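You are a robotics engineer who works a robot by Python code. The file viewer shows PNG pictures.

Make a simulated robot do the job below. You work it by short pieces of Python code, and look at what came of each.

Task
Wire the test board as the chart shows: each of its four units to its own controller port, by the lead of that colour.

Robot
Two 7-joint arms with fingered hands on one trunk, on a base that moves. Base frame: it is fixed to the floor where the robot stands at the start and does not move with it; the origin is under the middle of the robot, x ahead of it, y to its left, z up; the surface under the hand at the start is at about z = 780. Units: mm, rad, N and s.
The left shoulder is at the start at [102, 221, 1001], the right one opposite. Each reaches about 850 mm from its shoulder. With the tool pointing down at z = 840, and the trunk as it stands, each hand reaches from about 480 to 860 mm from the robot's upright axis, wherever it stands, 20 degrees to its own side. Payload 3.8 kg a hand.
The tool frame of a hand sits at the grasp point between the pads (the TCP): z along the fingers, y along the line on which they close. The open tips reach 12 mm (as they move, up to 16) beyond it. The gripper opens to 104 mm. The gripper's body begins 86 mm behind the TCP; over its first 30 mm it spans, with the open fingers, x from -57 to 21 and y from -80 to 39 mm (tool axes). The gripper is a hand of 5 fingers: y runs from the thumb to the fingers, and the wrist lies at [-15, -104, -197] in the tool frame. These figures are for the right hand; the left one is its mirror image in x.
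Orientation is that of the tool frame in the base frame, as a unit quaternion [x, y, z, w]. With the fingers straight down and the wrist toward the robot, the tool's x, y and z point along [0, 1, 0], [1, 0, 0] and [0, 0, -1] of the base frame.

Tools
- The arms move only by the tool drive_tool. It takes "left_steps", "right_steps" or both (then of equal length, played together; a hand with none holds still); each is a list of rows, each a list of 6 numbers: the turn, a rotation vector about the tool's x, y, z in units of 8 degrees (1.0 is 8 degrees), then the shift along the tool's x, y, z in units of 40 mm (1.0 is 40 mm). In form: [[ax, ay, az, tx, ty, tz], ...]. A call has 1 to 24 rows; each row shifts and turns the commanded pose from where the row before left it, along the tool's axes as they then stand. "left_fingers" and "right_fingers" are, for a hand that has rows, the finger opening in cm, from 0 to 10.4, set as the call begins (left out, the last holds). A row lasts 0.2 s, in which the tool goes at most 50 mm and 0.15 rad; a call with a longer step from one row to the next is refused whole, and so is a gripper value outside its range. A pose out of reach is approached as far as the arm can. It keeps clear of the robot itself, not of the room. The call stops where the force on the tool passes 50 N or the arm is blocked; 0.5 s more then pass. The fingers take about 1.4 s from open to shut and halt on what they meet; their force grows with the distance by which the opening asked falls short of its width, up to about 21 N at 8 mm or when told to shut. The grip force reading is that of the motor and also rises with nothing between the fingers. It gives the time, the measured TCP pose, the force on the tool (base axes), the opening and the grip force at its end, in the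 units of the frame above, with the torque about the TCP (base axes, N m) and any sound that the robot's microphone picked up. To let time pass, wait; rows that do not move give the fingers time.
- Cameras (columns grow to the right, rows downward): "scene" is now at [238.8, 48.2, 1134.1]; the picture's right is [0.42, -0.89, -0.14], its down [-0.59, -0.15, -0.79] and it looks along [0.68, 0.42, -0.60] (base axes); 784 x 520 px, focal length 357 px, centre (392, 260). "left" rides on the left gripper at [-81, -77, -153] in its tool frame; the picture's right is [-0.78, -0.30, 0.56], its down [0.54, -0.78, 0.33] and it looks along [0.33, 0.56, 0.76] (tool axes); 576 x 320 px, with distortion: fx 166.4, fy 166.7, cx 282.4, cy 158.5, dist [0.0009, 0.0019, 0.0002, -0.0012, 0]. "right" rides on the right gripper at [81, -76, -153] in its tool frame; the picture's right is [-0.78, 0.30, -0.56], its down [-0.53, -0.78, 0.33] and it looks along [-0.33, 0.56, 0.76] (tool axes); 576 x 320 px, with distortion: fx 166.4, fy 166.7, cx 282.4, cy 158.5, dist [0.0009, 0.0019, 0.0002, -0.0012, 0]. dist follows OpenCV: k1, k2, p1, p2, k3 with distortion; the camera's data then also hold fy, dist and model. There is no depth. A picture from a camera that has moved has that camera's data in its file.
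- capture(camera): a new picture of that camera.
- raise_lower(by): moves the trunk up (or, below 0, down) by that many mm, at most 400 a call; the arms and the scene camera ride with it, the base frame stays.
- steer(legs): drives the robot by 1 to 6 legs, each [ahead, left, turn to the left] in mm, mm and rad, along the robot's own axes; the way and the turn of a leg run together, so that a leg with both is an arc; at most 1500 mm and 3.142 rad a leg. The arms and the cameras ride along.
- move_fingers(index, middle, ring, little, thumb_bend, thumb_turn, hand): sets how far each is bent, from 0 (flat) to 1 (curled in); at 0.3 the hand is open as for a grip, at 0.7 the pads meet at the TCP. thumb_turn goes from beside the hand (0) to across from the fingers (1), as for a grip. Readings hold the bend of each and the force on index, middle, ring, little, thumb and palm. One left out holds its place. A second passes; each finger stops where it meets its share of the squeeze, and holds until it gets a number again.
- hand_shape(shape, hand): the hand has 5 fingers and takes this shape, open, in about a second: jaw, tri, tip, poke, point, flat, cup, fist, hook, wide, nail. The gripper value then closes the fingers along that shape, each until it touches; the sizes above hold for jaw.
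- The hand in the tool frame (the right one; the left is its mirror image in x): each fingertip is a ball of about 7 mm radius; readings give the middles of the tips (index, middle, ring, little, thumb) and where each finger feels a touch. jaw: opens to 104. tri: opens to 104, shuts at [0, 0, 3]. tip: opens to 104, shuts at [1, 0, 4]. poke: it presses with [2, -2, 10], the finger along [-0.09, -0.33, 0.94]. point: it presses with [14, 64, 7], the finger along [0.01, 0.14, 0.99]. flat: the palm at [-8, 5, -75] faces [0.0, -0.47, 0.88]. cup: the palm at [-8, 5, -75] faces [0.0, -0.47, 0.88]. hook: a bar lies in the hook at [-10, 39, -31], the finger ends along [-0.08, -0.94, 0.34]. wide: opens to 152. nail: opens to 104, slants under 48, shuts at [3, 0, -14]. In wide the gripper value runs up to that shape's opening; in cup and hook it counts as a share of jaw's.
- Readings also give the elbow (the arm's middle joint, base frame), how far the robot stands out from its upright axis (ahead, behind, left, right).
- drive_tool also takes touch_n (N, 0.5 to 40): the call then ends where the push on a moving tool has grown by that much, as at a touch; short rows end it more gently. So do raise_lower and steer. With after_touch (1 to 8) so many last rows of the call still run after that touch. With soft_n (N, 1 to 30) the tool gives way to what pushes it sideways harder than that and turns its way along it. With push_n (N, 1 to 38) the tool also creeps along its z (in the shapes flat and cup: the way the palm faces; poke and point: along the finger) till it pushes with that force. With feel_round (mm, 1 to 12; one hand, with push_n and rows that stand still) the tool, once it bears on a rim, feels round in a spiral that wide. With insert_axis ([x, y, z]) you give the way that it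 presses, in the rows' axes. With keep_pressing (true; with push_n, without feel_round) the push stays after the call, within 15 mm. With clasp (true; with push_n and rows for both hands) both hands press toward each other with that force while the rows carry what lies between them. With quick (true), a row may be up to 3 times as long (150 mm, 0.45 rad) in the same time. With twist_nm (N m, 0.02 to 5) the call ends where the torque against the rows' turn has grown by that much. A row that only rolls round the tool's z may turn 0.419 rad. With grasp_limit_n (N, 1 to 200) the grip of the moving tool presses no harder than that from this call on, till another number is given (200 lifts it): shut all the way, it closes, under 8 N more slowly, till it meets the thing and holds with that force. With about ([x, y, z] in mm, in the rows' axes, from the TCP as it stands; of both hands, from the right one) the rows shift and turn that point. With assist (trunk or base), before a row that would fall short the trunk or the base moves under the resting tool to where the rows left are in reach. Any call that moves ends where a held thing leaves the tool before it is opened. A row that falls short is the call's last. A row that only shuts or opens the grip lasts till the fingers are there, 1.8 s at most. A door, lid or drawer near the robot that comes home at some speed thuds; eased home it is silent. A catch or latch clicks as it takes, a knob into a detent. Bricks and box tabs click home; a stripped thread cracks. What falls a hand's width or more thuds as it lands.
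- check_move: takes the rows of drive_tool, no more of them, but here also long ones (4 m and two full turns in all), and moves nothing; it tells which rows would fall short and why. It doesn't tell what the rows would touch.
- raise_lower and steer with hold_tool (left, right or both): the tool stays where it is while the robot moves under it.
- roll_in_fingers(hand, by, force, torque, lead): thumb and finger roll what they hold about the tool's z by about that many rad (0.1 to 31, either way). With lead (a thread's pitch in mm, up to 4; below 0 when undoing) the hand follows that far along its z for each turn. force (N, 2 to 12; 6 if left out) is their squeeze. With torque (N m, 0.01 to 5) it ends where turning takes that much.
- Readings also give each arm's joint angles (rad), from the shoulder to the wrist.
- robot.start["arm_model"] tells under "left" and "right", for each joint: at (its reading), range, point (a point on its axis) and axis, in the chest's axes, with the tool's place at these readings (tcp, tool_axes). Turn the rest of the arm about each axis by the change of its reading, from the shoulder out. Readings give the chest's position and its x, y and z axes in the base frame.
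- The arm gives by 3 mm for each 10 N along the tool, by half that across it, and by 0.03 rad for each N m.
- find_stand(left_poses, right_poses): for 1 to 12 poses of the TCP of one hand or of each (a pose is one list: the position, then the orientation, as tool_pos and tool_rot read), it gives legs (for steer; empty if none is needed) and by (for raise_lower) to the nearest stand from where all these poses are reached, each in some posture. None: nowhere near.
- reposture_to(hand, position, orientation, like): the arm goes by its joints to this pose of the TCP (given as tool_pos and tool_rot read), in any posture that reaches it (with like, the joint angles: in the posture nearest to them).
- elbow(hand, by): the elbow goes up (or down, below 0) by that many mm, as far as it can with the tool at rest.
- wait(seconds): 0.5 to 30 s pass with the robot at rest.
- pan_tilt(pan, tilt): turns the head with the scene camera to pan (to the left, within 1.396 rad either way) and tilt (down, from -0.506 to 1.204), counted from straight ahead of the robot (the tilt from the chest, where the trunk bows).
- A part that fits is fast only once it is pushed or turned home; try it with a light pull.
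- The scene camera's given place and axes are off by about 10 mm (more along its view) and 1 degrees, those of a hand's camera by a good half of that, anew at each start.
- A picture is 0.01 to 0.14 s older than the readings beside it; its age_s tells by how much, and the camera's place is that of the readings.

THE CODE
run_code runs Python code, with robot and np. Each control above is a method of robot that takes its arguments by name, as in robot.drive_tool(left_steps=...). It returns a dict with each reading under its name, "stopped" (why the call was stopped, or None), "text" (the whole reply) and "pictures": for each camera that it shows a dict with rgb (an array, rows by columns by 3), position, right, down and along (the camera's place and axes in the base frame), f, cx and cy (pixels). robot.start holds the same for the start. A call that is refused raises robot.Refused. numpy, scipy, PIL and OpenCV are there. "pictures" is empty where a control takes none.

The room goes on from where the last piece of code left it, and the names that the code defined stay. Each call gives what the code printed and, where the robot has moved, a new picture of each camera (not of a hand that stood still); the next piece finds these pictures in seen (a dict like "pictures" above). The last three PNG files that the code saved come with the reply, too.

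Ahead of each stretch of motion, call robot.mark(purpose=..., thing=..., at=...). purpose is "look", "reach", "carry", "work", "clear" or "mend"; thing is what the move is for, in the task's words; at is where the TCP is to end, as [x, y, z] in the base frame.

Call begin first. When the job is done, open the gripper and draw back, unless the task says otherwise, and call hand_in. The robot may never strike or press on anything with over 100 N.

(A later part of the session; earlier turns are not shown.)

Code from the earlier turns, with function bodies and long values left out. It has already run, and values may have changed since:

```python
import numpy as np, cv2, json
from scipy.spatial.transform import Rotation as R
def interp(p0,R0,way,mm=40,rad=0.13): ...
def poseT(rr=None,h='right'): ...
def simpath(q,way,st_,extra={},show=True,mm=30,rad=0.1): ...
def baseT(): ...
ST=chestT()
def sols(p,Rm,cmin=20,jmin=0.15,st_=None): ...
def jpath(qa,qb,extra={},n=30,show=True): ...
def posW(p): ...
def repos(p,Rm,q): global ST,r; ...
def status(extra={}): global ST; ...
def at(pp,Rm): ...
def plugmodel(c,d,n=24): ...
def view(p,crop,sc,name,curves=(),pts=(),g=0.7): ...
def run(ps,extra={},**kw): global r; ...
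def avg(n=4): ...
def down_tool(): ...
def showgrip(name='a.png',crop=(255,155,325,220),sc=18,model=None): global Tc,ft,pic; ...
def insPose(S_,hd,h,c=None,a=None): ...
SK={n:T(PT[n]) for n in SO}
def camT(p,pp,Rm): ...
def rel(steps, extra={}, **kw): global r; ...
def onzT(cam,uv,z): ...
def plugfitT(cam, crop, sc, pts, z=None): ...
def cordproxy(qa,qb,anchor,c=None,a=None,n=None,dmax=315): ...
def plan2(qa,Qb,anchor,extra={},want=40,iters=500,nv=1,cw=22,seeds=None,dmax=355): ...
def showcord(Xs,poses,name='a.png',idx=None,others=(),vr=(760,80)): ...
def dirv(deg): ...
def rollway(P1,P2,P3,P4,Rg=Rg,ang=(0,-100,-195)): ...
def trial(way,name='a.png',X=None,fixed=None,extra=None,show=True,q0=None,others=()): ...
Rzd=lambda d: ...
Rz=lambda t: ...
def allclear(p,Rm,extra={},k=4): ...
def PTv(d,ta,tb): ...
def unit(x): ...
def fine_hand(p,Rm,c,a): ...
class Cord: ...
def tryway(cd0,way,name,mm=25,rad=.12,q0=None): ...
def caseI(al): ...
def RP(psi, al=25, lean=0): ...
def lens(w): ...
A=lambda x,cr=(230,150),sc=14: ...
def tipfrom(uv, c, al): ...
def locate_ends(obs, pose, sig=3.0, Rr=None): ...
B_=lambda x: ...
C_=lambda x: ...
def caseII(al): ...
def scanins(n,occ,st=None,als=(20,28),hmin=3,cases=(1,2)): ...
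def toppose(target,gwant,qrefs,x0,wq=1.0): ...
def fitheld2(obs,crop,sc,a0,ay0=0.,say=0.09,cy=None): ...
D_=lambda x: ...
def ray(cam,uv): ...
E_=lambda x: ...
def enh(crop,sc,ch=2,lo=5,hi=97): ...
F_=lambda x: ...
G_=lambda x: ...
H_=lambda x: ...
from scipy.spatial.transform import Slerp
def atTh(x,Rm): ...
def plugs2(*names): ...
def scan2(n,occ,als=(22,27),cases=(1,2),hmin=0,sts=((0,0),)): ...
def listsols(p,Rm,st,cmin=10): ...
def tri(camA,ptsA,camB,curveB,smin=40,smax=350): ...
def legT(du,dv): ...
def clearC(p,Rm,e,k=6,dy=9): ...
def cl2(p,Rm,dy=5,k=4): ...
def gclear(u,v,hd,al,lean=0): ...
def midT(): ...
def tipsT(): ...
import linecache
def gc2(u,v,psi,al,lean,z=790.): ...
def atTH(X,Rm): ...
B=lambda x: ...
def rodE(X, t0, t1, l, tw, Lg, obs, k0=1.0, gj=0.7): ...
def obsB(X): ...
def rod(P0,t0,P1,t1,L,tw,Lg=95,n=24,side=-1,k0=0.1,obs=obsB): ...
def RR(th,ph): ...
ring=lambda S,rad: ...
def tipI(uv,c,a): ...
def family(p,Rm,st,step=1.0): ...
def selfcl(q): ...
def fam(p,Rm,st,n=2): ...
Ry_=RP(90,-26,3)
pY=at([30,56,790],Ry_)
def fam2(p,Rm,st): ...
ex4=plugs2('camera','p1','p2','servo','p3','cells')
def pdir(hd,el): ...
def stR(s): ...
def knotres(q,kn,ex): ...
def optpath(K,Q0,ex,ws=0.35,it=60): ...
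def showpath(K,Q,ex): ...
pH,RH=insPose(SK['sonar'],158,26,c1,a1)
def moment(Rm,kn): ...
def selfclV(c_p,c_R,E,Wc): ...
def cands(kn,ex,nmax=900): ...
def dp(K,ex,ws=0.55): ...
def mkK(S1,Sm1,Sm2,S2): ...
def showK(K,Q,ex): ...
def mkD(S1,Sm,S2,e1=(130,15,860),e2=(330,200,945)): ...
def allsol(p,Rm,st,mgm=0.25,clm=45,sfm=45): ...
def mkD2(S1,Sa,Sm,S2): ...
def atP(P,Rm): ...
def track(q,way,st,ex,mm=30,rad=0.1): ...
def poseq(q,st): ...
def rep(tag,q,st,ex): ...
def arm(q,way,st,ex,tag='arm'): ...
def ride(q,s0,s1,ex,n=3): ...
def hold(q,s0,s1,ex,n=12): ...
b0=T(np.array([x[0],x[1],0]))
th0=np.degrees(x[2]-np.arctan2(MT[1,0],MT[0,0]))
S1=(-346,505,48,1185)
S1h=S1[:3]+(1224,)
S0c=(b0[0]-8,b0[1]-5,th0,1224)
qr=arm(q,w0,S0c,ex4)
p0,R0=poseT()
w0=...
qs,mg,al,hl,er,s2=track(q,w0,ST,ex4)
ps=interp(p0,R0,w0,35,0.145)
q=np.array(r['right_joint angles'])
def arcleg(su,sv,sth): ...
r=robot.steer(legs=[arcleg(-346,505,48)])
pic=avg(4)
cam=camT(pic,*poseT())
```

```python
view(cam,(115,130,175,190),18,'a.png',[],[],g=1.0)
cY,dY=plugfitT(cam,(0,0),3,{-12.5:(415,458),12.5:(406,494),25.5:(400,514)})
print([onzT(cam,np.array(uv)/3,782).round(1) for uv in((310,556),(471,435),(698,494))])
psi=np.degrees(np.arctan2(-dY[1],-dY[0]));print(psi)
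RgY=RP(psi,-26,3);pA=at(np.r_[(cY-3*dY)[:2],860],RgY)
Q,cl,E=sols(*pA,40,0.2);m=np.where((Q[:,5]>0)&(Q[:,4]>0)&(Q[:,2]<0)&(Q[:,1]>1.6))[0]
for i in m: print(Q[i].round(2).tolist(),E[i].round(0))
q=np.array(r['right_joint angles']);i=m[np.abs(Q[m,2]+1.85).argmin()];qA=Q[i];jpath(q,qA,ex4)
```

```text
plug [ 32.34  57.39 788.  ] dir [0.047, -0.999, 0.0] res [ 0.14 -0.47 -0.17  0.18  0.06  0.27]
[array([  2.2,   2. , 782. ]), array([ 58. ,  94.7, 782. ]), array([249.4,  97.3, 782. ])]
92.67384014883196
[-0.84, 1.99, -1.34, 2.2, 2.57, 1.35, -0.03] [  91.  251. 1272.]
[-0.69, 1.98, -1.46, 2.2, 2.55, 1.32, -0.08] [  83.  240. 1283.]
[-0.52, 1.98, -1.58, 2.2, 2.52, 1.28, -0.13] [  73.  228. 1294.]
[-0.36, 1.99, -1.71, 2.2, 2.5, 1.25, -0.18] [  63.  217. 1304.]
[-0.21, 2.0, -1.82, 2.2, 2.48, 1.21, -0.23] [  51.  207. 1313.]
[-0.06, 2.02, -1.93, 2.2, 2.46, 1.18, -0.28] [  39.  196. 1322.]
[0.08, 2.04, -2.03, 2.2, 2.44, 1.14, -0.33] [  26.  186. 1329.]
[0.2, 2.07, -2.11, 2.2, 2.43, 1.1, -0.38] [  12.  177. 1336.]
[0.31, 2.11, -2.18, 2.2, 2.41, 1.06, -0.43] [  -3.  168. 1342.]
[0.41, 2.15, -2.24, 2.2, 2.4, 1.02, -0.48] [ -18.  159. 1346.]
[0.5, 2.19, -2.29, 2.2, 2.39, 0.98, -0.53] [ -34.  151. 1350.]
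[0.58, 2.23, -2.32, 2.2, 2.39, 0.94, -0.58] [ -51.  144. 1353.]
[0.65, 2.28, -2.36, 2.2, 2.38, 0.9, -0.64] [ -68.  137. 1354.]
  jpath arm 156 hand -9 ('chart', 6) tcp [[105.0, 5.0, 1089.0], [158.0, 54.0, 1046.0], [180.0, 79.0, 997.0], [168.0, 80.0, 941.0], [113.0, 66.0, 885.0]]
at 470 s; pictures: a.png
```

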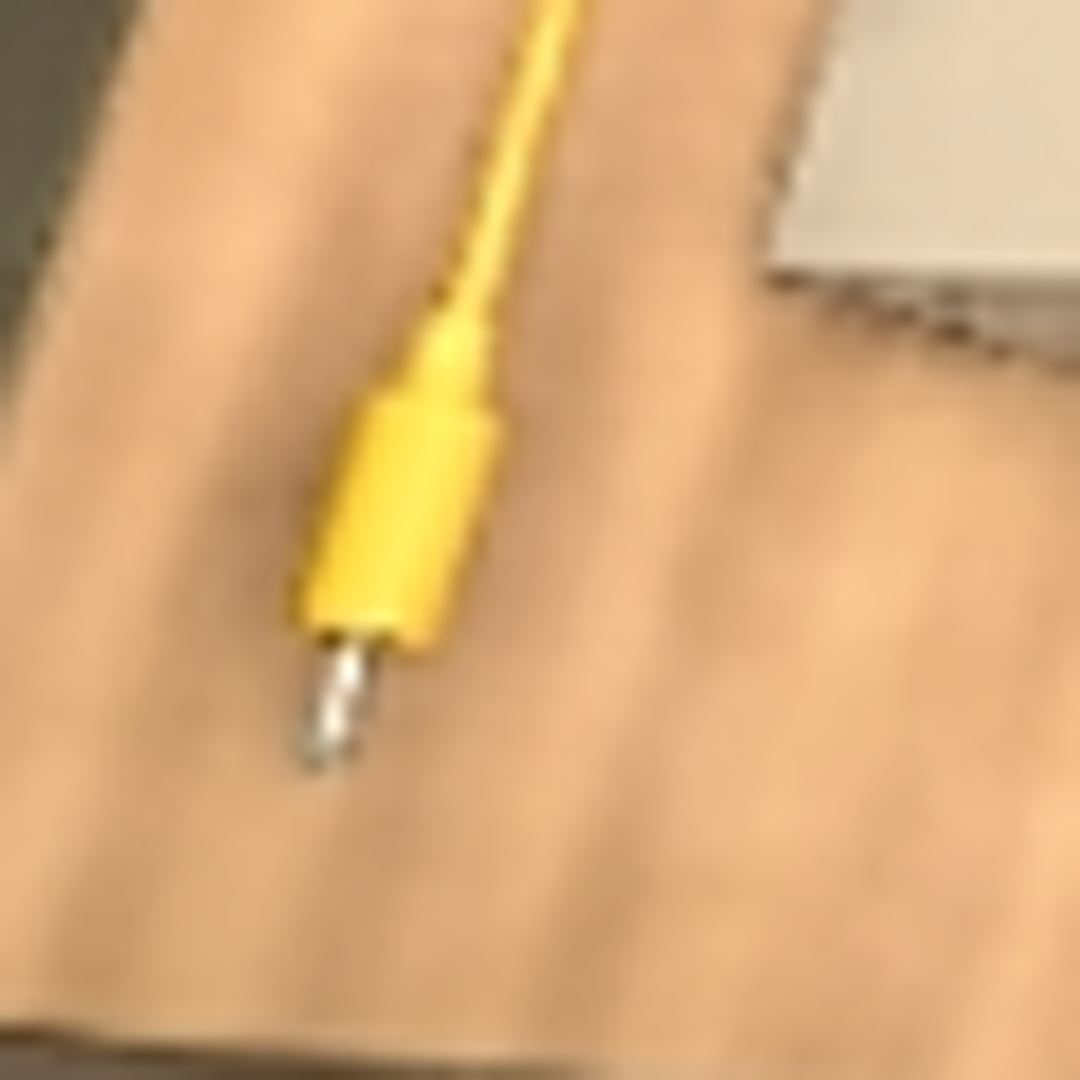

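```python
cY,dY=plugfitT(cam,(115,130),18,{-12.5:(437,405),12.5:(362,635),25.5:(322,760),-22.5:(463,312)})
psi=np.degrees(np.arctan2(-dY[1],-dY[0]));print(psi);RgY=RP(psi,-26,3)
for P,ps_ in(((30,20,1000),115),((20,10,960),110),((10,0,930),105),((0,0,900),100),((20,20,960),100),((10,30,1000),95)):
    pA=at(P,RP(ps_,-24,2));Q,cl,E=sols(*pA,40,0.2);m=np.where((Q[:,5]>0)&(Q[:,4]>0)&(Q[:,2]<0)&(Q[:,1]>1.6))[0]
    if not len(m): print(P,'none');continue
    i=m[np.abs(Q[m,2]+1.8).argmin()];print(P,ps_,Q[i].round(2).tolist(),E[i].round(0));jpath(q,Q[i],ex4)
```

```text
plug [ 32.96  56.87 788.  ] dir [0.003, -1.0, 0.0] res [-0.13  0.12  0.02 -0.15  0.08 -0.38 -0.02  0.43]
90.19957746367206
(30, 20, 1000) 115 [-0.87, 2.08, -1.83, 2.09, 2.03, 1.72, 0.16] [  93.  267. 1295.]
  jpath arm 209 hand 49 ('chart', 0) tcp [[105.0, 5.0, 1089.0], [129.0, 54.0, 1065.0], [131.0, 80.0, 1033.0], [115.0, 78.0, 1002.0], [79.0, 51.0, 984.0]]
(20, 10, 960) 110 [-0.77, 2.01, -1.81, 2.07, 2.09, 1.61, 0.13] [  84.  245. 1291.]
  jpath arm 196 hand 31 ('chart', 0) tcp [[105.0, 5.0, 1089.0], [135.0, 53.0, 1058.0], [140.0, 78.0, 1017.0], [121.0, 74.0, 978.0], [78.0, 43.0, 951.0]]
(10, 0, 930) 105 [-0.62, 1.95, -1.86, 2.05, 2.14, 1.51, 0.1] [  73.  225. 1289.]
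  jpath arm 193 hand 20 ('chart', 0) tcp [[105.0, 5.0, 1089.0], [137.0, 49.0, 1051.0], [143.0, 70.0, 1006.0], [123.0, 64.0, 961.0], [75.0, 32.0, 928.0]]
(0, 0, 900) 100 [-0.66, 1.89, -1.76, 2.05, 2.25, 1.46, 0.09] [  71.  216. 1272.]
  jpath arm 176 hand 2 ('chart', 0) tcp [[105.0, 5.0, 1089.0], [146.0, 53.0, 1047.0], [155.0, 77.0, 995.0], [132.0, 70.0, 942.0], [76.0, 35.0, 901.0]]
(20, 20, 960) 100 [-0.73, 2.1, -1.79, 2.19, 2.18, 1.48, 0.19] [  86.  263. 1311.]
  jpath arm 196 hand 26 ('chart', 0) tcp [[105.0, 5.0, 1089.0], [137.0, 54.0, 1059.0], [144.0, 79.0, 1021.0], [126.0, 77.0, 982.0], [81.0, 49.0, 953.0]]
(10, 30, 1000) 95 [-0.83, 2.21, -1.82, 2.3, 2.16, 1.52, 0.31] [  95.  294. 1320.]
  jpath arm 213 hand 46 ('chart', 0) tcp [[105.0, 5.0, 1089.0], [130.0, 56.0, 1065.0], [132.0, 83.0, 1033.0], [112.0, 82.0, 1002.0], [67.0, 55.0, 983.0]]
at 470 s; pictures: none, as the robot has not moved
```

```python
pA=at((30,20,1000),RP(115,-24,2));Q,cl,E=sols(*pA,40,0.2);m=np.where((Q[:,5]>0)&(Q[:,4]>0)&(Q[:,2]<0)&(Q[:,1]>1.6))[0]
qA=Q[m[np.abs(Q[m,2]+1.9).argmin()]];print(qA.round(2));mins,_=jpath(q,qA,ex4)
g=cY-3*dY;wayH=[at((g[0]-1,g[1]-8,880),RP(98,-26,3)),at((g[0],g[1],818),RgY)]
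simpath(qA,wayH+[at((g[0],g[1],790),RgY)],ST,ex4)
if mins[1][0]>35:
    repos(*pA,qA)
    p0,R0=poseT();q=np.array(r['right_joint angles'])
    if r['stopped'] is None and np.abs(q-qA).max()<0.5:
        ps=interp(p0,R0,wayH[:1],30,0.1)+interp(*wayH[0],wayH[1:],14,0.05);run(ps,ex4);tipsT()
        pic=avg(4);cam=camT(pic,*poseT())
        view(cam,(0,0,576,320),3,'a.png',[],[]);view(cam,(220,150,320,230),14,'b.png',[],[],g=1.0)
```

```text
[-0.75  2.1  -1.9   2.09  1.98  1.67  0.14]
  jpath arm 217 hand 54 ('chart', 0) tcp [[105.0, 5.0, 1089.0], [125.0, 50.0, 1064.0], [127.0, 73.0, 1034.0], [111.0, 72.0, 1005.0], [77.0, 47.0, 987.0]]
   -> [ 34.59  43.51 867.59] q [-0.61, 2.0, -1.6, 2.19, 2.41, 1.35, -0.08] elbow [  78.09  236.48 1294.96] arm 190 (end 190) hand 36 ('chart', 1) err 0.0
   -> [ 34.43  51.23 805.59] q [-0.54, 1.86, -1.49, 2.11, 2.62, 1.25, -0.19] elbow [  69.15  210.7  1264.36] arm 161 (end 161) hand 12 ('chart', 1) err 0.0
   -> [ 34.43  51.23 777.59] q [-0.52, 1.77, -1.45, 2.04, 2.65, 1.24, -0.23] elbow [  62.64  197.85 1243.34] arm 142 (end 142) hand -1 ('table', 3) err 0.0
stop: None t 472.4 tcpT [ 35.56  12.49 988.1 ] z-axis [0.2, -0.35, -0.91] F [-0.22  0.45 -0.2 ] w 22.2 grip 0.1 [0.1, 0.0, 0.0, 0.1, 0.0, 0.0]
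   q [-0.71, 2.103, -1.934, 2.089, 1.965, 1.649, 0.134] elbow [  84.43  261.54 1317.3 ] armcl 234 hand 107 ('chart', 1) chest [-359.23  495.9  1222.9 ]
   ['stops so far: 1']
stop: None t 475.0 tcpT [ 34.17  51.98 806.3 ] z-axis [0.05, -0.44, -0.9] F [ 0.94 -0.39  0.9 ] w 22.2 grip 0.0 [0.0, 0.0, 0.0, 0.0, 0.0, 0.1]
   q [-0.464, 1.855, -1.548, 2.112, 2.616, 1.248, -0.204] elbow [  68.31  209.97 1267.4 ] armcl 164 hand 13 ('chart', 1) chest [-359.33  495.92 1222.9 ]
   ['stops so far: 1']
   pinch [ 32.68  60.67 818.67] err [-0.26  0.75  0.71] rot 0.005
   index [ 51.93  61.54 818.19] thumb [ 14.63  60.63 817.25] touch []
at 475 s; pictures: scene, right, a.png, b.png
```

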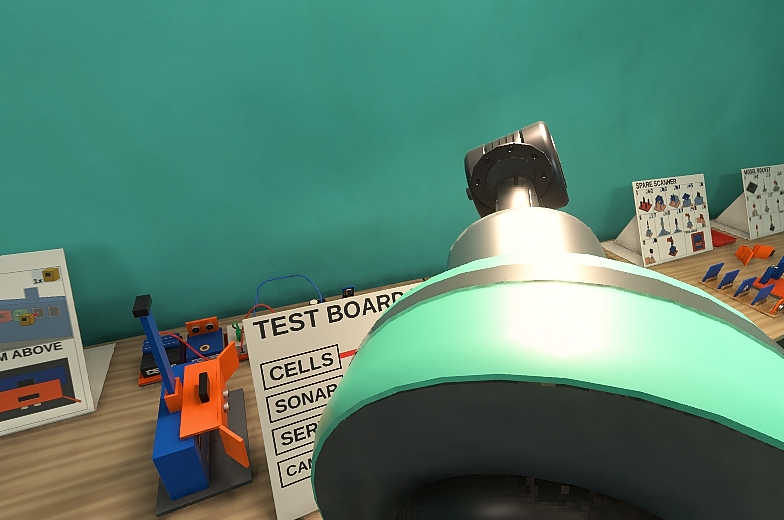

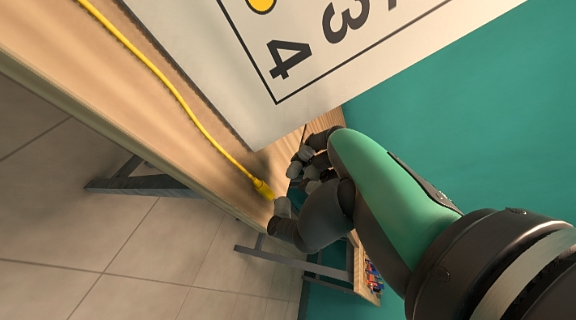

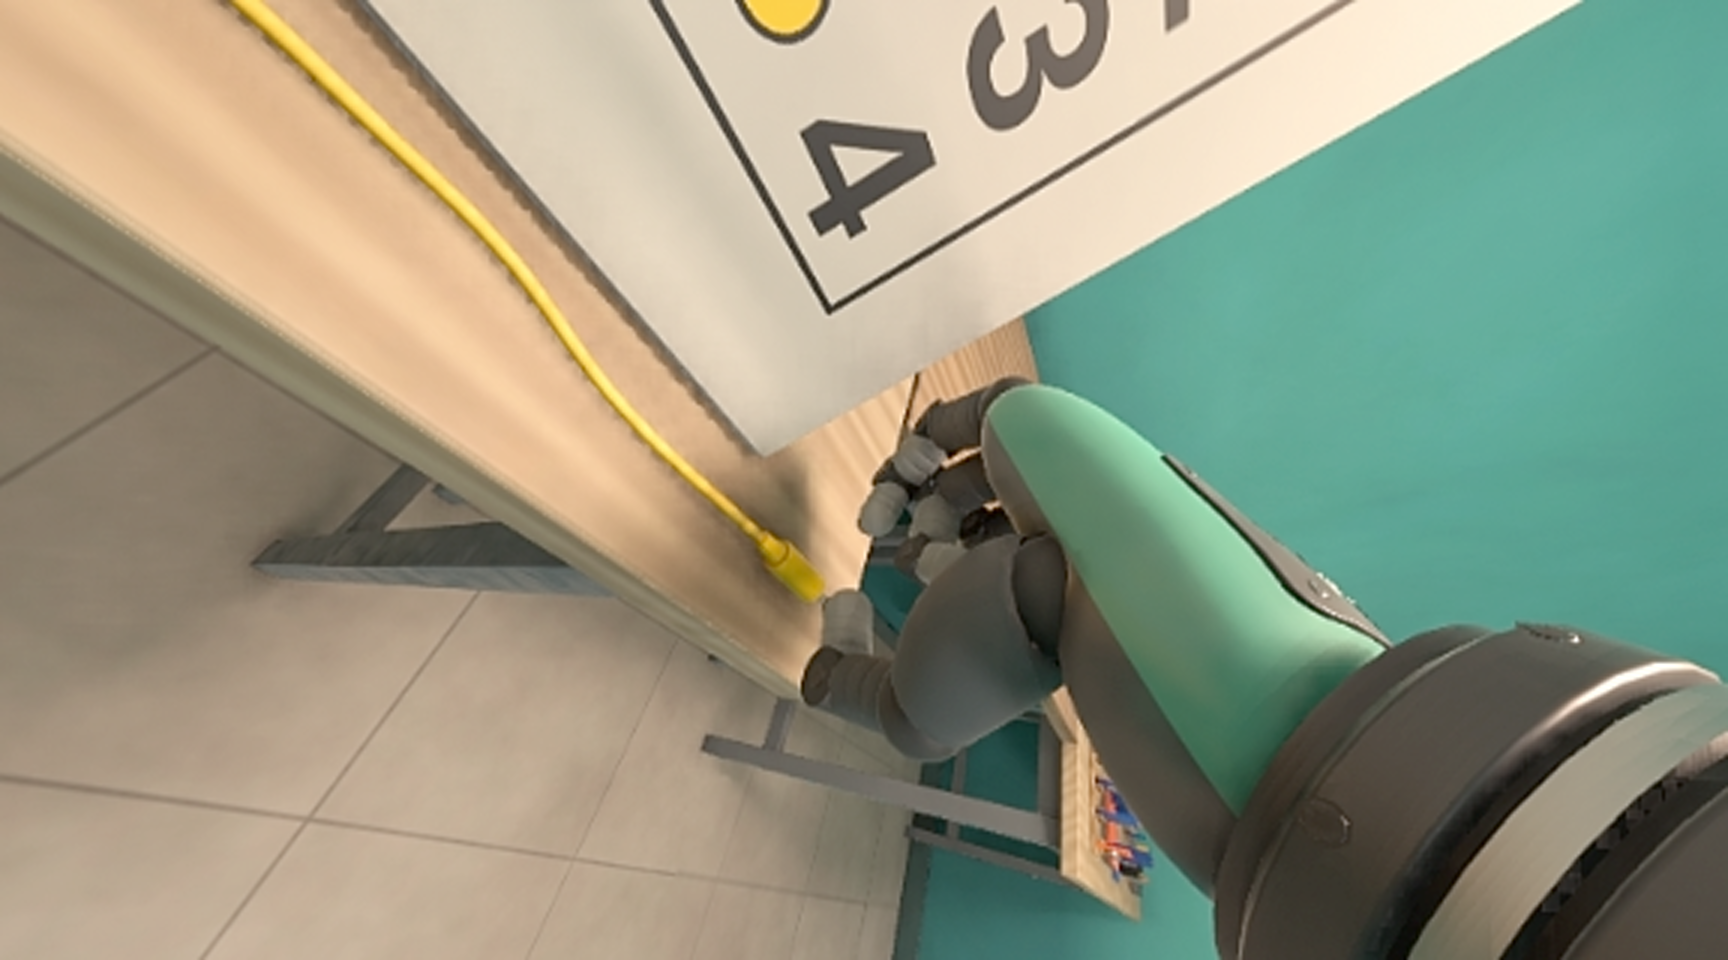

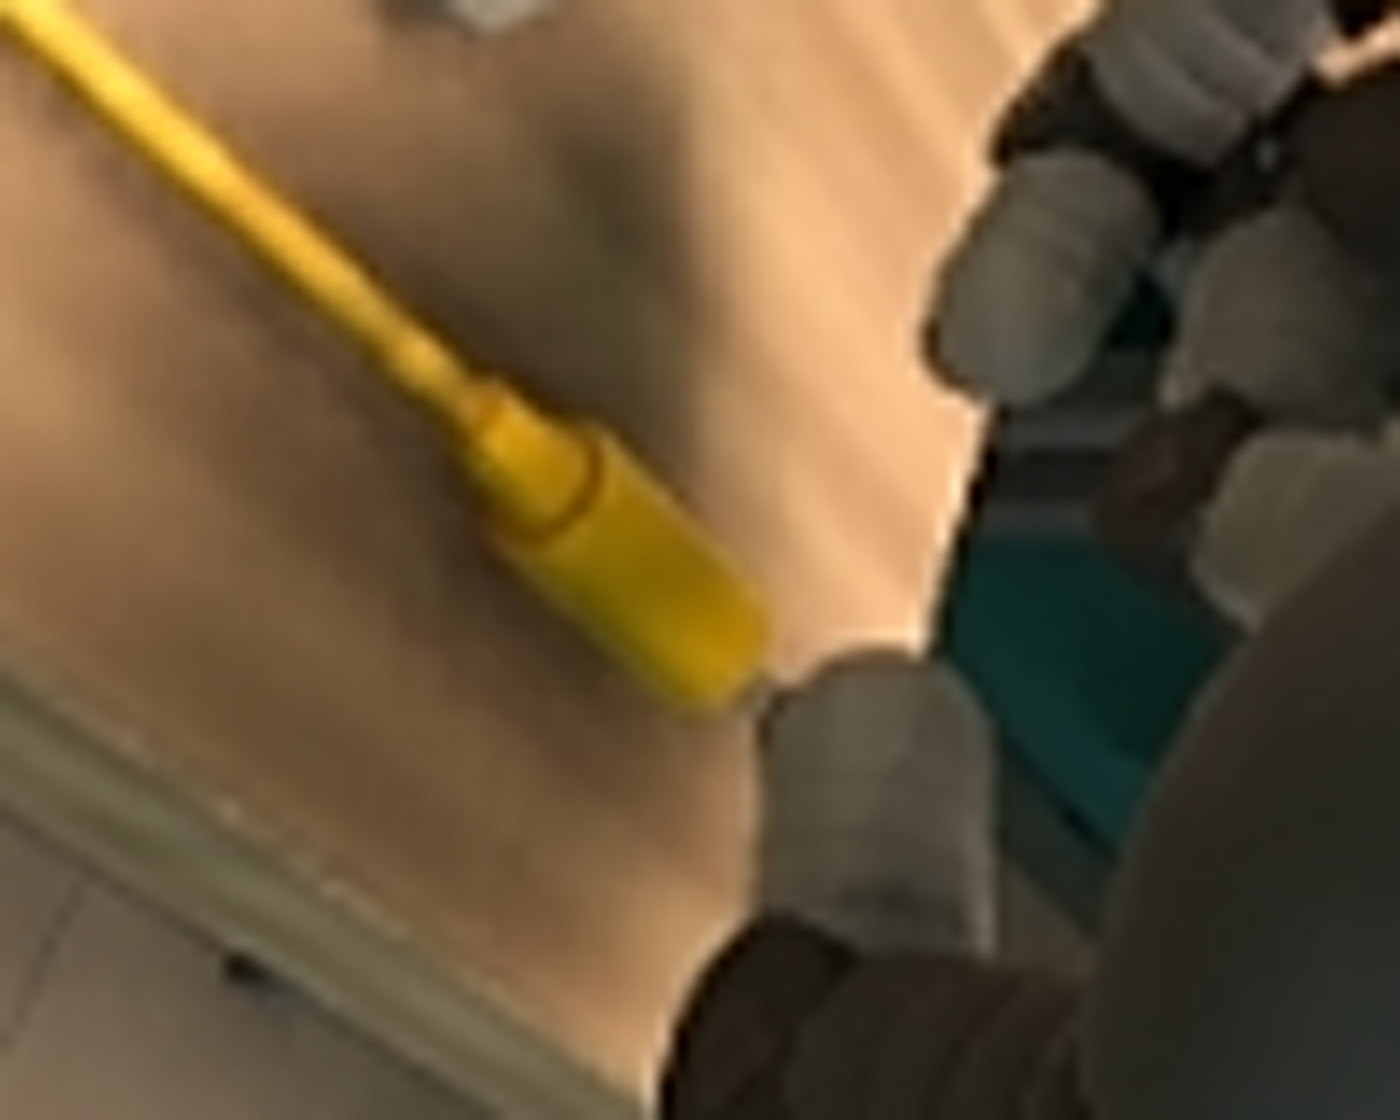

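```python
cY2,dY2=plugfitT(cam,(220,150),14,{-12.5:(553,492),12.5:(712,648),-22.5:(480,418)})
view(cam,(220,150,320,230),14,'a.png',plugmodel(cY2,dY2),[],g=1.0)
psi=np.degrees(np.arctan2(-dY2[1],-dY2[0]));print(psi,onzT(cam,np.array((763,456))/3,783))
p0,R0=poseT();ftt=np.array(r['right_fingertips']);pmT=(ftt[0]+ftt[4])/2;pp=p0+R0@pmT
Rg=RP(90.5,-29,1);g=(cY2+cY)/2*[0,1,0]+cY2*[1,0,0]-3.0*dY2
ps=[]
for k,(f,z) in enumerate(((.35,813),(.7,808),(1,803),(1,799),(1,796.5))):
    Rm=Slerp([0,1],R.from_matrix([R0,Rg]))(f).as_matrix();P=pp+(g-pp)*f;P[2]=z;ps.append((P-Rm@pmT,Rm))
ps+=[(ps[-1][0]-[0,0,k],Rg) for k in range(1,12)]
print(g,allclear(*ps[-4],ex4,3))
if np.linalg.norm((cY2-cY)[:2])<6:
    run(ps,ex4,touch_n=2.5);tipsT()
    showgrip('b.png',(245,150,325,230),14)
```

```text
plug [ 32.22  55.16 788.  ] dir [-0.001, -1.0, 0.0] res [-0.02 -0.1  -0.13 -0.02  0.11  0.11]
89.91944382799669 [ 61.1   89.54 783.  ]
[32.22 59.02  0.  ] [(-0.0, 'table', 3), (12.5, 'chart', 1), (19.3, 'cbase', 1)]
stop: stopped in row 14 (right hand): the force on the tool changed by as much as was asked; the commanded pose now lies on the row's line, as far along as the tool got t 478.3 tcpT [ 33.13  48.21 776.1 ] z-axis [0.02, -0.48, -0.88] F [0.53 0.1  0.9 ] w 22.3 grip 0.0 [0.6, 0.1, 0.1, 0.0, 0.4, 0.0]
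   q [-0.45, 1.777, -1.504, 2.042, 2.686, 1.21, -0.312] elbow [  61.47  195.2  1248.7 ] armcl 141 hand 0 ('table', 0) chest [-359.31  496.02 1222.8 ]
   ['stops so far: 1', "stopped in row 14 (right hand): the force on the tool changed by as much as was asked; the commanded pose now lies on the row's line, as far along as the tool got"]
   pinch [ 32.02  57.39 788.15] err [ 0.38 -1.17  1.6 ] rot 0.008
   index [ 50.93  57.62 787.57] thumb [ 13.93  57.21 787.36] touch [[47.8, 56.9, 779.5], None, None, None, [19.0, 59.6, 778.6]]
tips [  2.8  18.1 -14.2] [  2.5 -18.9 -14.6] dist 37.0 {'right_touch': [[6.0, 14.8, -6.8], None, None, None, [8.8, -14.0, -7.9]]}
at 478 s; pictures: scene, right, a.png, b.png
```

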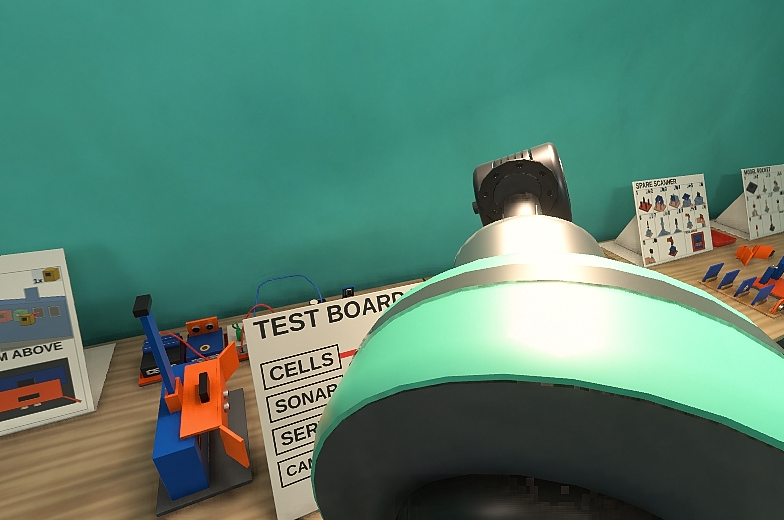

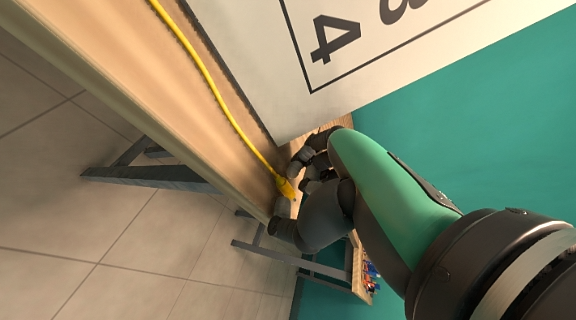

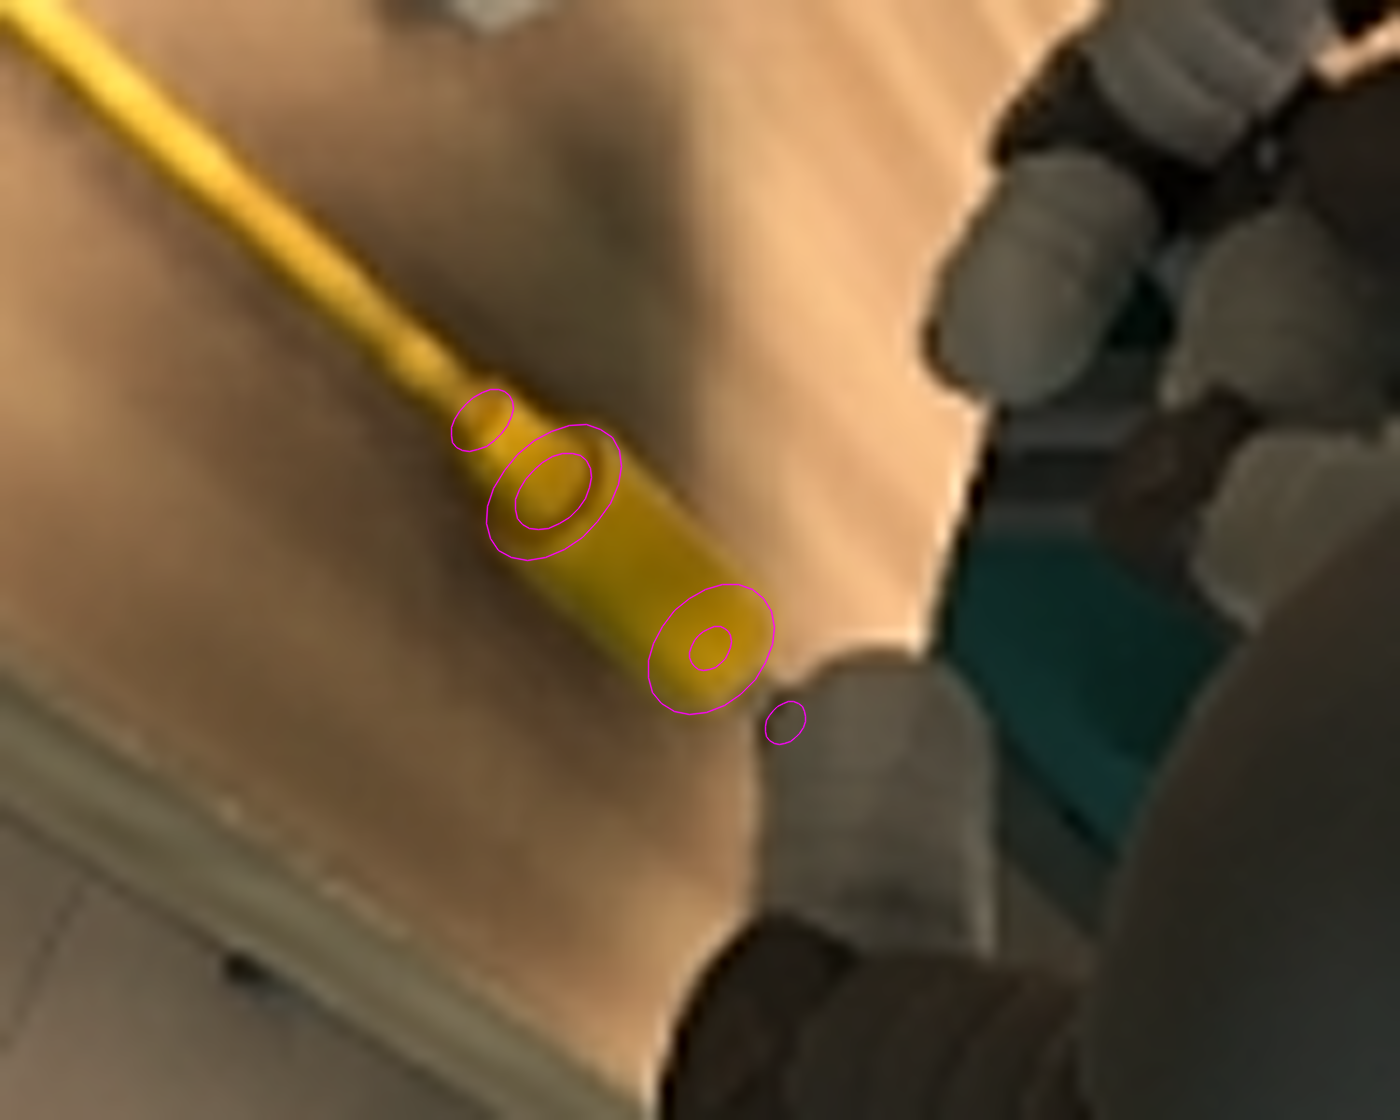

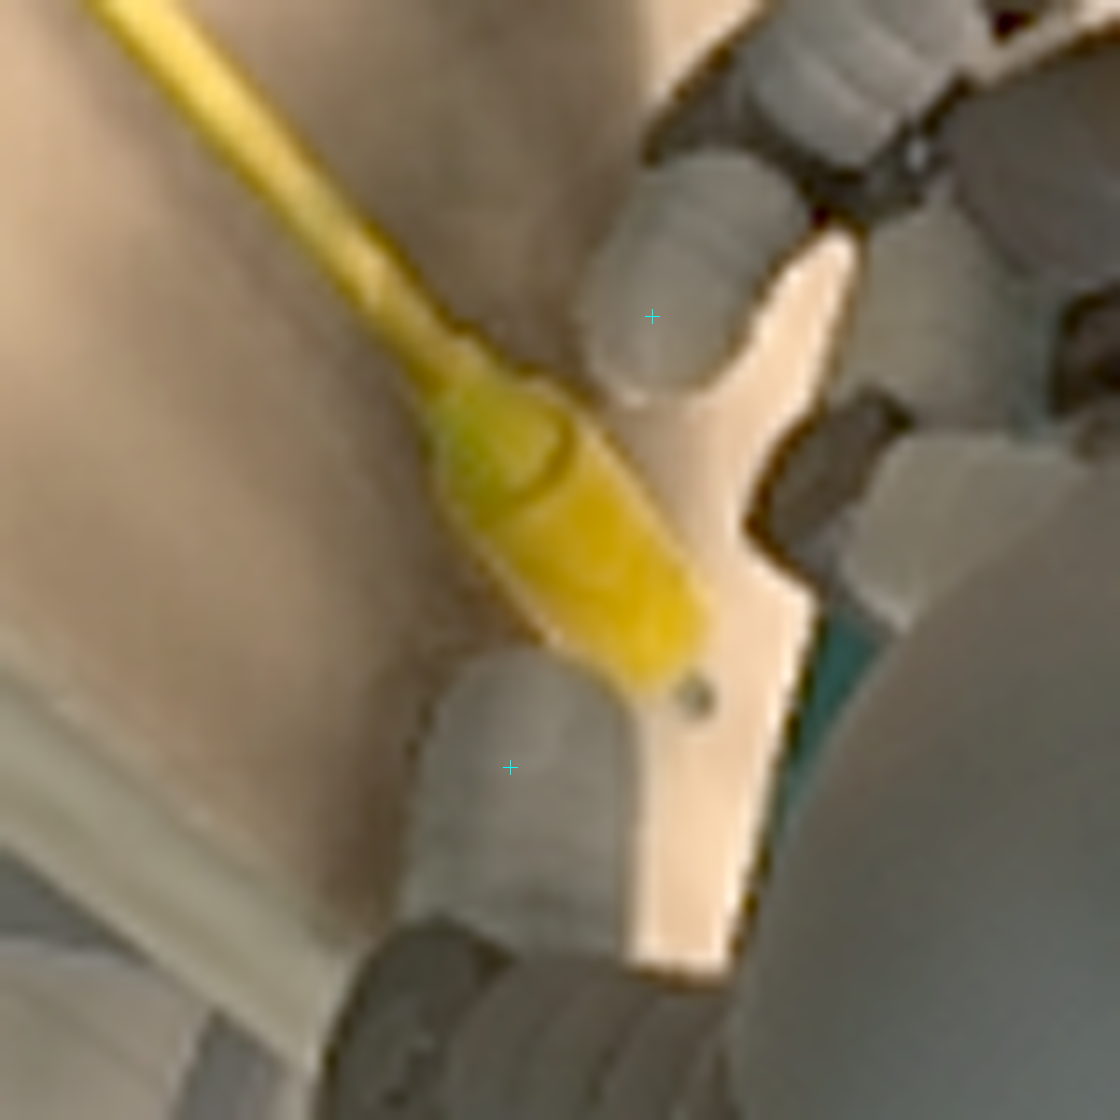

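```python
p0,R0=poseT();sh=R0.T@np.array([0,2.2,0])/40
r=robot.drive_tool(right_steps=[[0,0,0]+[float(x) for x in sh]]+[[0,0,0,0,0,0]]*5,right_fingers=0,grasp_limit_n=5,push_n=3,insert_axis=down_tool());status(ex4)
robot.mark(purpose='carry',thing='yellow lead plug to the SONAR socket',at=posW(pH))
if r['right_gripper_width']>4: rel([(0,-1,6)]*3,ex4);tipsT()
showgrip('b.png',(245,150,325,230),14)
```

```text
stop: None t 480.0 tcpT [ 32.68  51.15 776.5 ] z-axis [0.02, -0.48, -0.88] F [-0.23 -0.16  3.7 ] w 8.5 grip 4.0 [5.4, 0.0, 0.0, 0.0, 3.7, 0.0]
   q [-0.447, 1.778, -1.501, 2.049, 2.691, 1.211, -0.321] elbow [  61.03  196.61 1245.4 ] armcl 141 hand 0 ('table', 0) chest [-359.66  496.29 1222.9 ]
   ['stops so far: 1']
stop: None t 481.0 tcpT [ 33.04  47.21 792.  ] z-axis [0.02, -0.48, -0.88] F [-0.43 -0.63  0.3 ] w 7.0 grip 2.7 [2.7, 0.0, 0.0, 0.0, 2.7, 0.0]
   q [-0.459, 1.827, -1.522, 2.086, 2.669, 1.213, -0.284] elbow [  63.24  204.33 1258.6 ] armcl 156 hand 14 ('chart', 1) chest [-359.33  495.92 1222.9 ]
   ['stops so far: 1']
   moved [ 0.36 -3.94 15.5 ] tip z 804.2 touch [[2.8, 4.6, -12.2], None, None, None, [2.9, -7.2, -13.3]]
   index [ 42.78  57.18 800.93] thumb [ 19.61  55.47 804.83] touch [[37.4, 55.5, 801.5], None, None, None, [25.6, 56.0, 802.2]]
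tips [  4.5  10.  -12.4] [  1.1 -13.1 -15.5] dist 23.6 {'right_touch': [[2.8, 4.6, -12.2], None, None, None, [2.9, -7.2, -13.3]]}
at 481 s; pictures: scene, right, b.png
```

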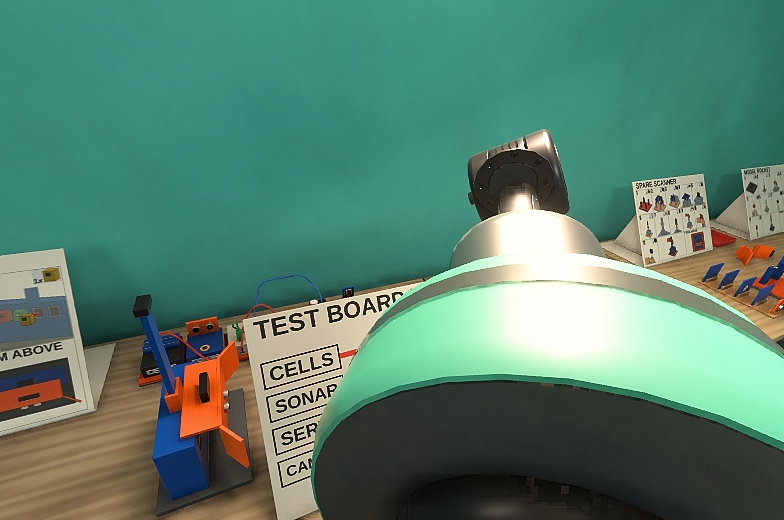

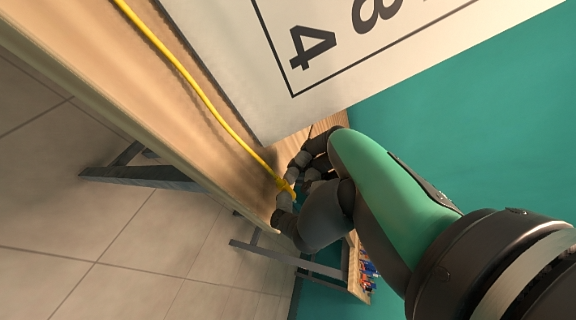

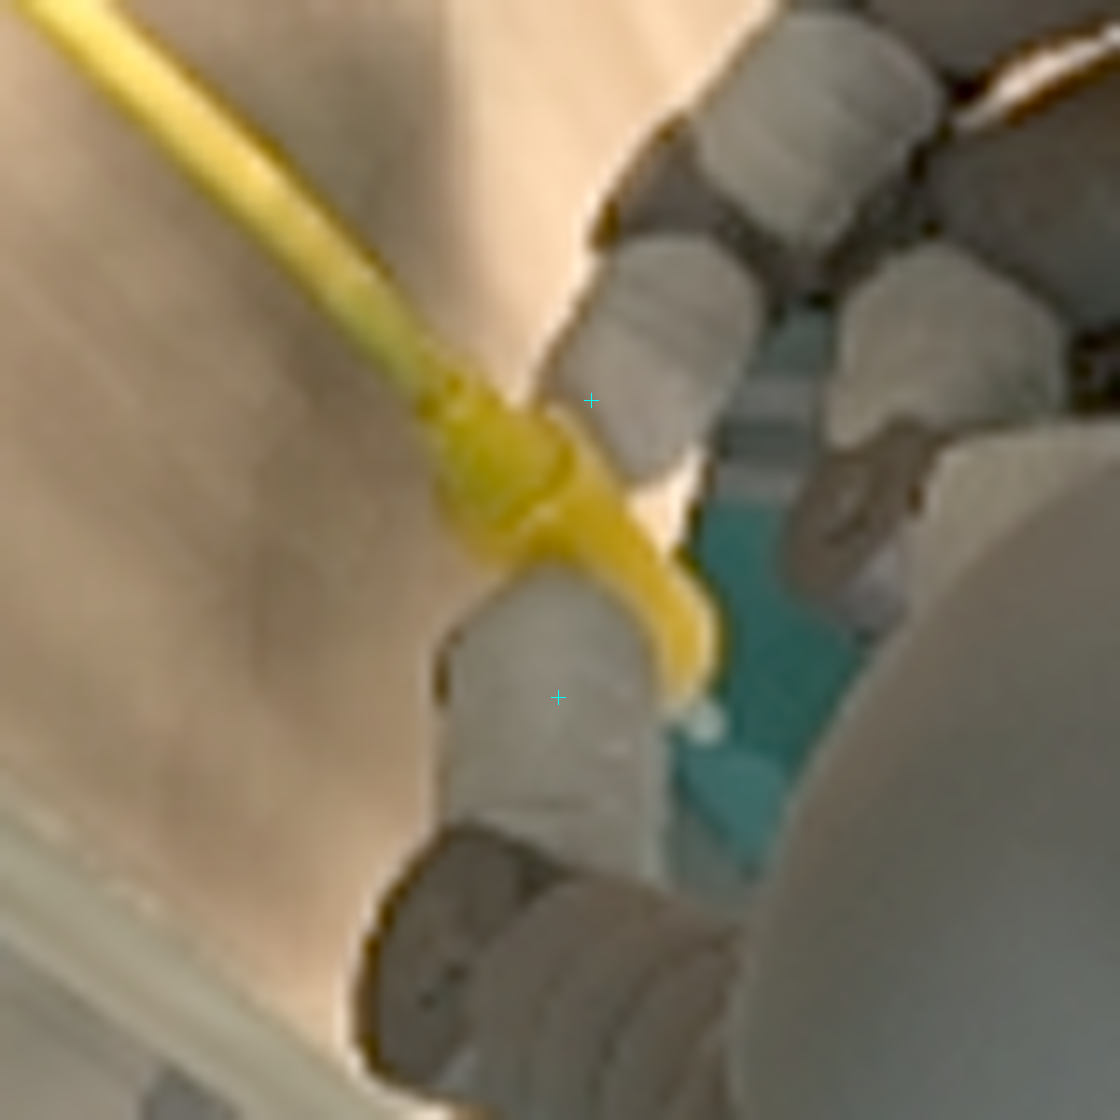

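```python
hc,ha=fitheld2({-22.5:(448,396),-12.5:(508,481),25.5:(703,720)},(245,150),14,caseI(29)[1])
c1,a1=hc.copy(),ha.copy()
bp,bt=baseT();S1=(bp[0]-5,bp[1]-4.5,bt,1223);print(stR(S1)[0],ST[0])
q=np.array(r['right_joint angles'])
wA1=[atP((34,42,828),RP(98,-39,2)),atP((57,22,856),RP(120,-46,2)),atP((92,15,876),RP(140,-48,2))]
qa=arm(q,wA1,S1,ex4)
Sm=(-285,290,76,1223);ride(qa,S1,Sm,ex4,4)
qb=arm(qa,[atP((385,70,905),RP(200,-47,0)),atP((385,150,940),RP(230,-44,0)),atP((335,235,965),RP(258,-40,0))],Sm,ex4)
Sn=(-240,600,76,1223);S2=(-208,760,76,1223)
ride(qb,Sm,Sn,ex4,3);qc=hold(qb,Sn,S2,ex4)
pH,RH=insPose(SK['sonar'],158,26,c1,a1);Rb=RP(-100,-29,0)
w3=[atP((388,560,960),RR(10,-8)),atP((400,585,945),RR(38,-30)),atP((412,596,925),RR(62,-52)),atP((424,603,898),RR(82,-70)),(pH,RH),insPose(SK['sonar'],158,-7,c1,a1)]
qd=arm(qc,w3,S2,ex4)
```

```text
centre [  0.34  -1.56 -11.22] axis [-0.88, 0.006, 0.476] alpha 28.4 tip [-22.09  -1.42   0.91] cost 1.0
[-359.04  496.19 1223.  ] [-359.33  495.92 1222.9 ]
  arm    [-355, 501, 48] P [34, 42, 828] pin [0.14, -0.97, 0.18] q [-0.48, 1.84, -1.52, 2.12, 2.71, 1.36, -0.48] E [66, 205, 1260] arm 164 hand 17 chart self 272
  arm    [-355, 501, 48] P [57, 22, 856] pin [0.47, -0.83, 0.3] q [-0.57, 1.8, -1.59, 2.0, 2.43, 1.56, -0.57] E [64, 201, 1250] arm 174 hand 22 chart self 294
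  arm    [-355, 501, 48] P [92, 15, 876] pin [0.72, -0.61, 0.34] q [-0.64, 1.78, -1.63, 1.81, 2.17, 1.66, -0.59] E [62, 198, 1245] arm 177 hand 18 chart self 328
        mg 0.16 arm 159 hand 14 err 0.0 q2min 1.78
  ride   [-337, 448, 55] P [165, 20, 876] pin [0.79, -0.52, 0.34] q [-0.64, 1.78, -1.63, 1.81, 2.17, 1.66, -0.59] E [113, 198, 1245] arm 135 hand 8 chart self 328
  ride   [-320, 395, 62] P [230, 31, 876] pin [0.84, -0.42, 0.34] q [-0.64, 1.78, -1.63, 1.81, 2.17, 1.66, -0.59] E [158, 201, 1245] arm 85 hand 25 chart self 328
  ride   [-302, 343, 69] P [288, 47, 876] pin [0.89, -0.32, 0.34] q [-0.64, 1.78, -1.63, 1.81, 2.17, 1.66, -0.59] E [195, 208, 1245] arm 42 hand 40 chart self 328
  ride   [-285, 290, 76] P [337, 68, 876] pin [0.92, -0.21, 0.34] q [-0.64, 1.78, -1.63, 1.81, 2.17, 1.66, -0.59] E [225, 216, 1245] arm 17 hand 51 chart self 328
  arm    [-285, 290, 76] P [385, 70, 905] pin [0.89, 0.33, 0.32] q [-0.72, 1.67, -1.7, 1.31, 1.82, 1.83, -0.55] E [222, 195, 1222] arm 73 hand 115 table self 330
  arm    [-285, 290, 76] P [385, 150, 940] pin [0.61, 0.74, 0.27] q [-0.74, 1.82, -1.61, 1.2, 1.42, 1.9, -0.68] E [227, 228, 1251] arm 124 hand 85 rib1 self 327
  arm    [-285, 290, 76] P [335, 235, 965] pin [0.2, 0.96, 0.2] q [-0.8, 2.12, -1.42, 1.4, 1.02, 1.85, -0.91] E [218, 302, 1299] arm 139 hand 48 rib1 self 301
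        mg 0.10 arm 26 hand 48 err 0.0 q2min 1.67
  ride   [-270, 393, 76] P [350, 338, 965] pin [0.2, 0.96, 0.2] q [-0.8, 2.12, -1.42, 1.4, 1.02, 1.85, -0.91] E [233, 405, 1299] arm 124 hand 98 chart self 301
  ride   [-255, 497, 76] P [365, 442, 965] pin [0.2, 0.96, 0.2] q [-0.8, 2.12, -1.42, 1.4, 1.02, 1.85, -0.91] E [248, 508, 1299] arm 109 hand 64 rib2 self 301
  ride   [-240, 600, 76] P [380, 545, 965] pin [0.2, 0.96, 0.2] q [-0.8, 2.12, -1.42, 1.4, 1.02, 1.85, -0.91] E [263, 612, 1299] arm 94 hand 58 wingB self 301
  hold   [-229, 653, 76] P [380, 545, 965] pin [0.2, 0.96, 0.2] q [-0.8, 2.02, -1.52, 1.35, 1.0, 1.91, -1.01] E [280, 640, 1283] arm 94 hand 58 wingB self 312
  hold   [-219, 707, 76] P [380, 545, 965] pin [0.2, 0.96, 0.2] q [-0.81, 1.89, -1.62, 1.26, 1.0, 1.98, -1.1] E [294, 663, 1263] arm 94 hand 58 wingB self 322
  hold   [-208, 760, 76] P [380, 545, 965] pin [0.2, 0.96, 0.2] q [-0.28, 1.78, -2.1, 1.12, 0.89, 1.98, -1.11] E [296, 667, 1260] arm 94 hand 58 wingB self 327
  arm    [-208, 760, 76] P [388, 560, 960] pin [0.16, 0.97, -0.16] q [-0.41, 2.09, -1.79, 1.44, 0.67, 1.51, -0.9] E [286, 722, 1330] arm 95 hand 53 wingB self 304
  arm    [-208, 760, 76] P [400, 585, 945] pin [0.13, 0.78, -0.61] q [-0.71, 2.46, -1.41, 1.87, 0.61, 0.8, -0.71] E [252, 834, 1364] arm 129 hand 37 wingB self 247
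  arm    [-208, 760, 76] P [412, 596, 925] pin [0.07, 0.47, -0.88] q [-0.81, 2.54, -1.08, 2.04, -0.57, 0.31, 0.47] E [241, 870, 1354] arm 99 hand 26 wingB self 232
  arm    [-208, 760, 76] P [424, 603, 898] pin [0.01, 0.14, -0.99] q [-1.12, 2.52, -0.76, 2.0, -1.5, 0.54, 1.37] E [249, 904, 1284] arm 95 hand 25 scanor self 241
  arm    [-208, 760, 76] P [430, 605, 872] pin [-0.0, 0.0, -1.0] q [-1.12, 2.29, -0.59, 1.93, -1.79, 0.91, 1.43] E [281, 853, 1264] arm 85 hand 21 scanbody self 273
  arm    [-208, 760, 76] P [430, 605, 839] pin [-0.0, 0.0, -1.0] q [-1.12, 2.06, -0.45, 1.83, -1.91, 1.1, 1.38] E [301, 798, 1242] arm 71 hand 10 rl_cells self 300
        mg 0.03 arm 71 hand 10 err 0.0 q2min 1.87
at 481 s; pictures: none, as the robot has not moved
```

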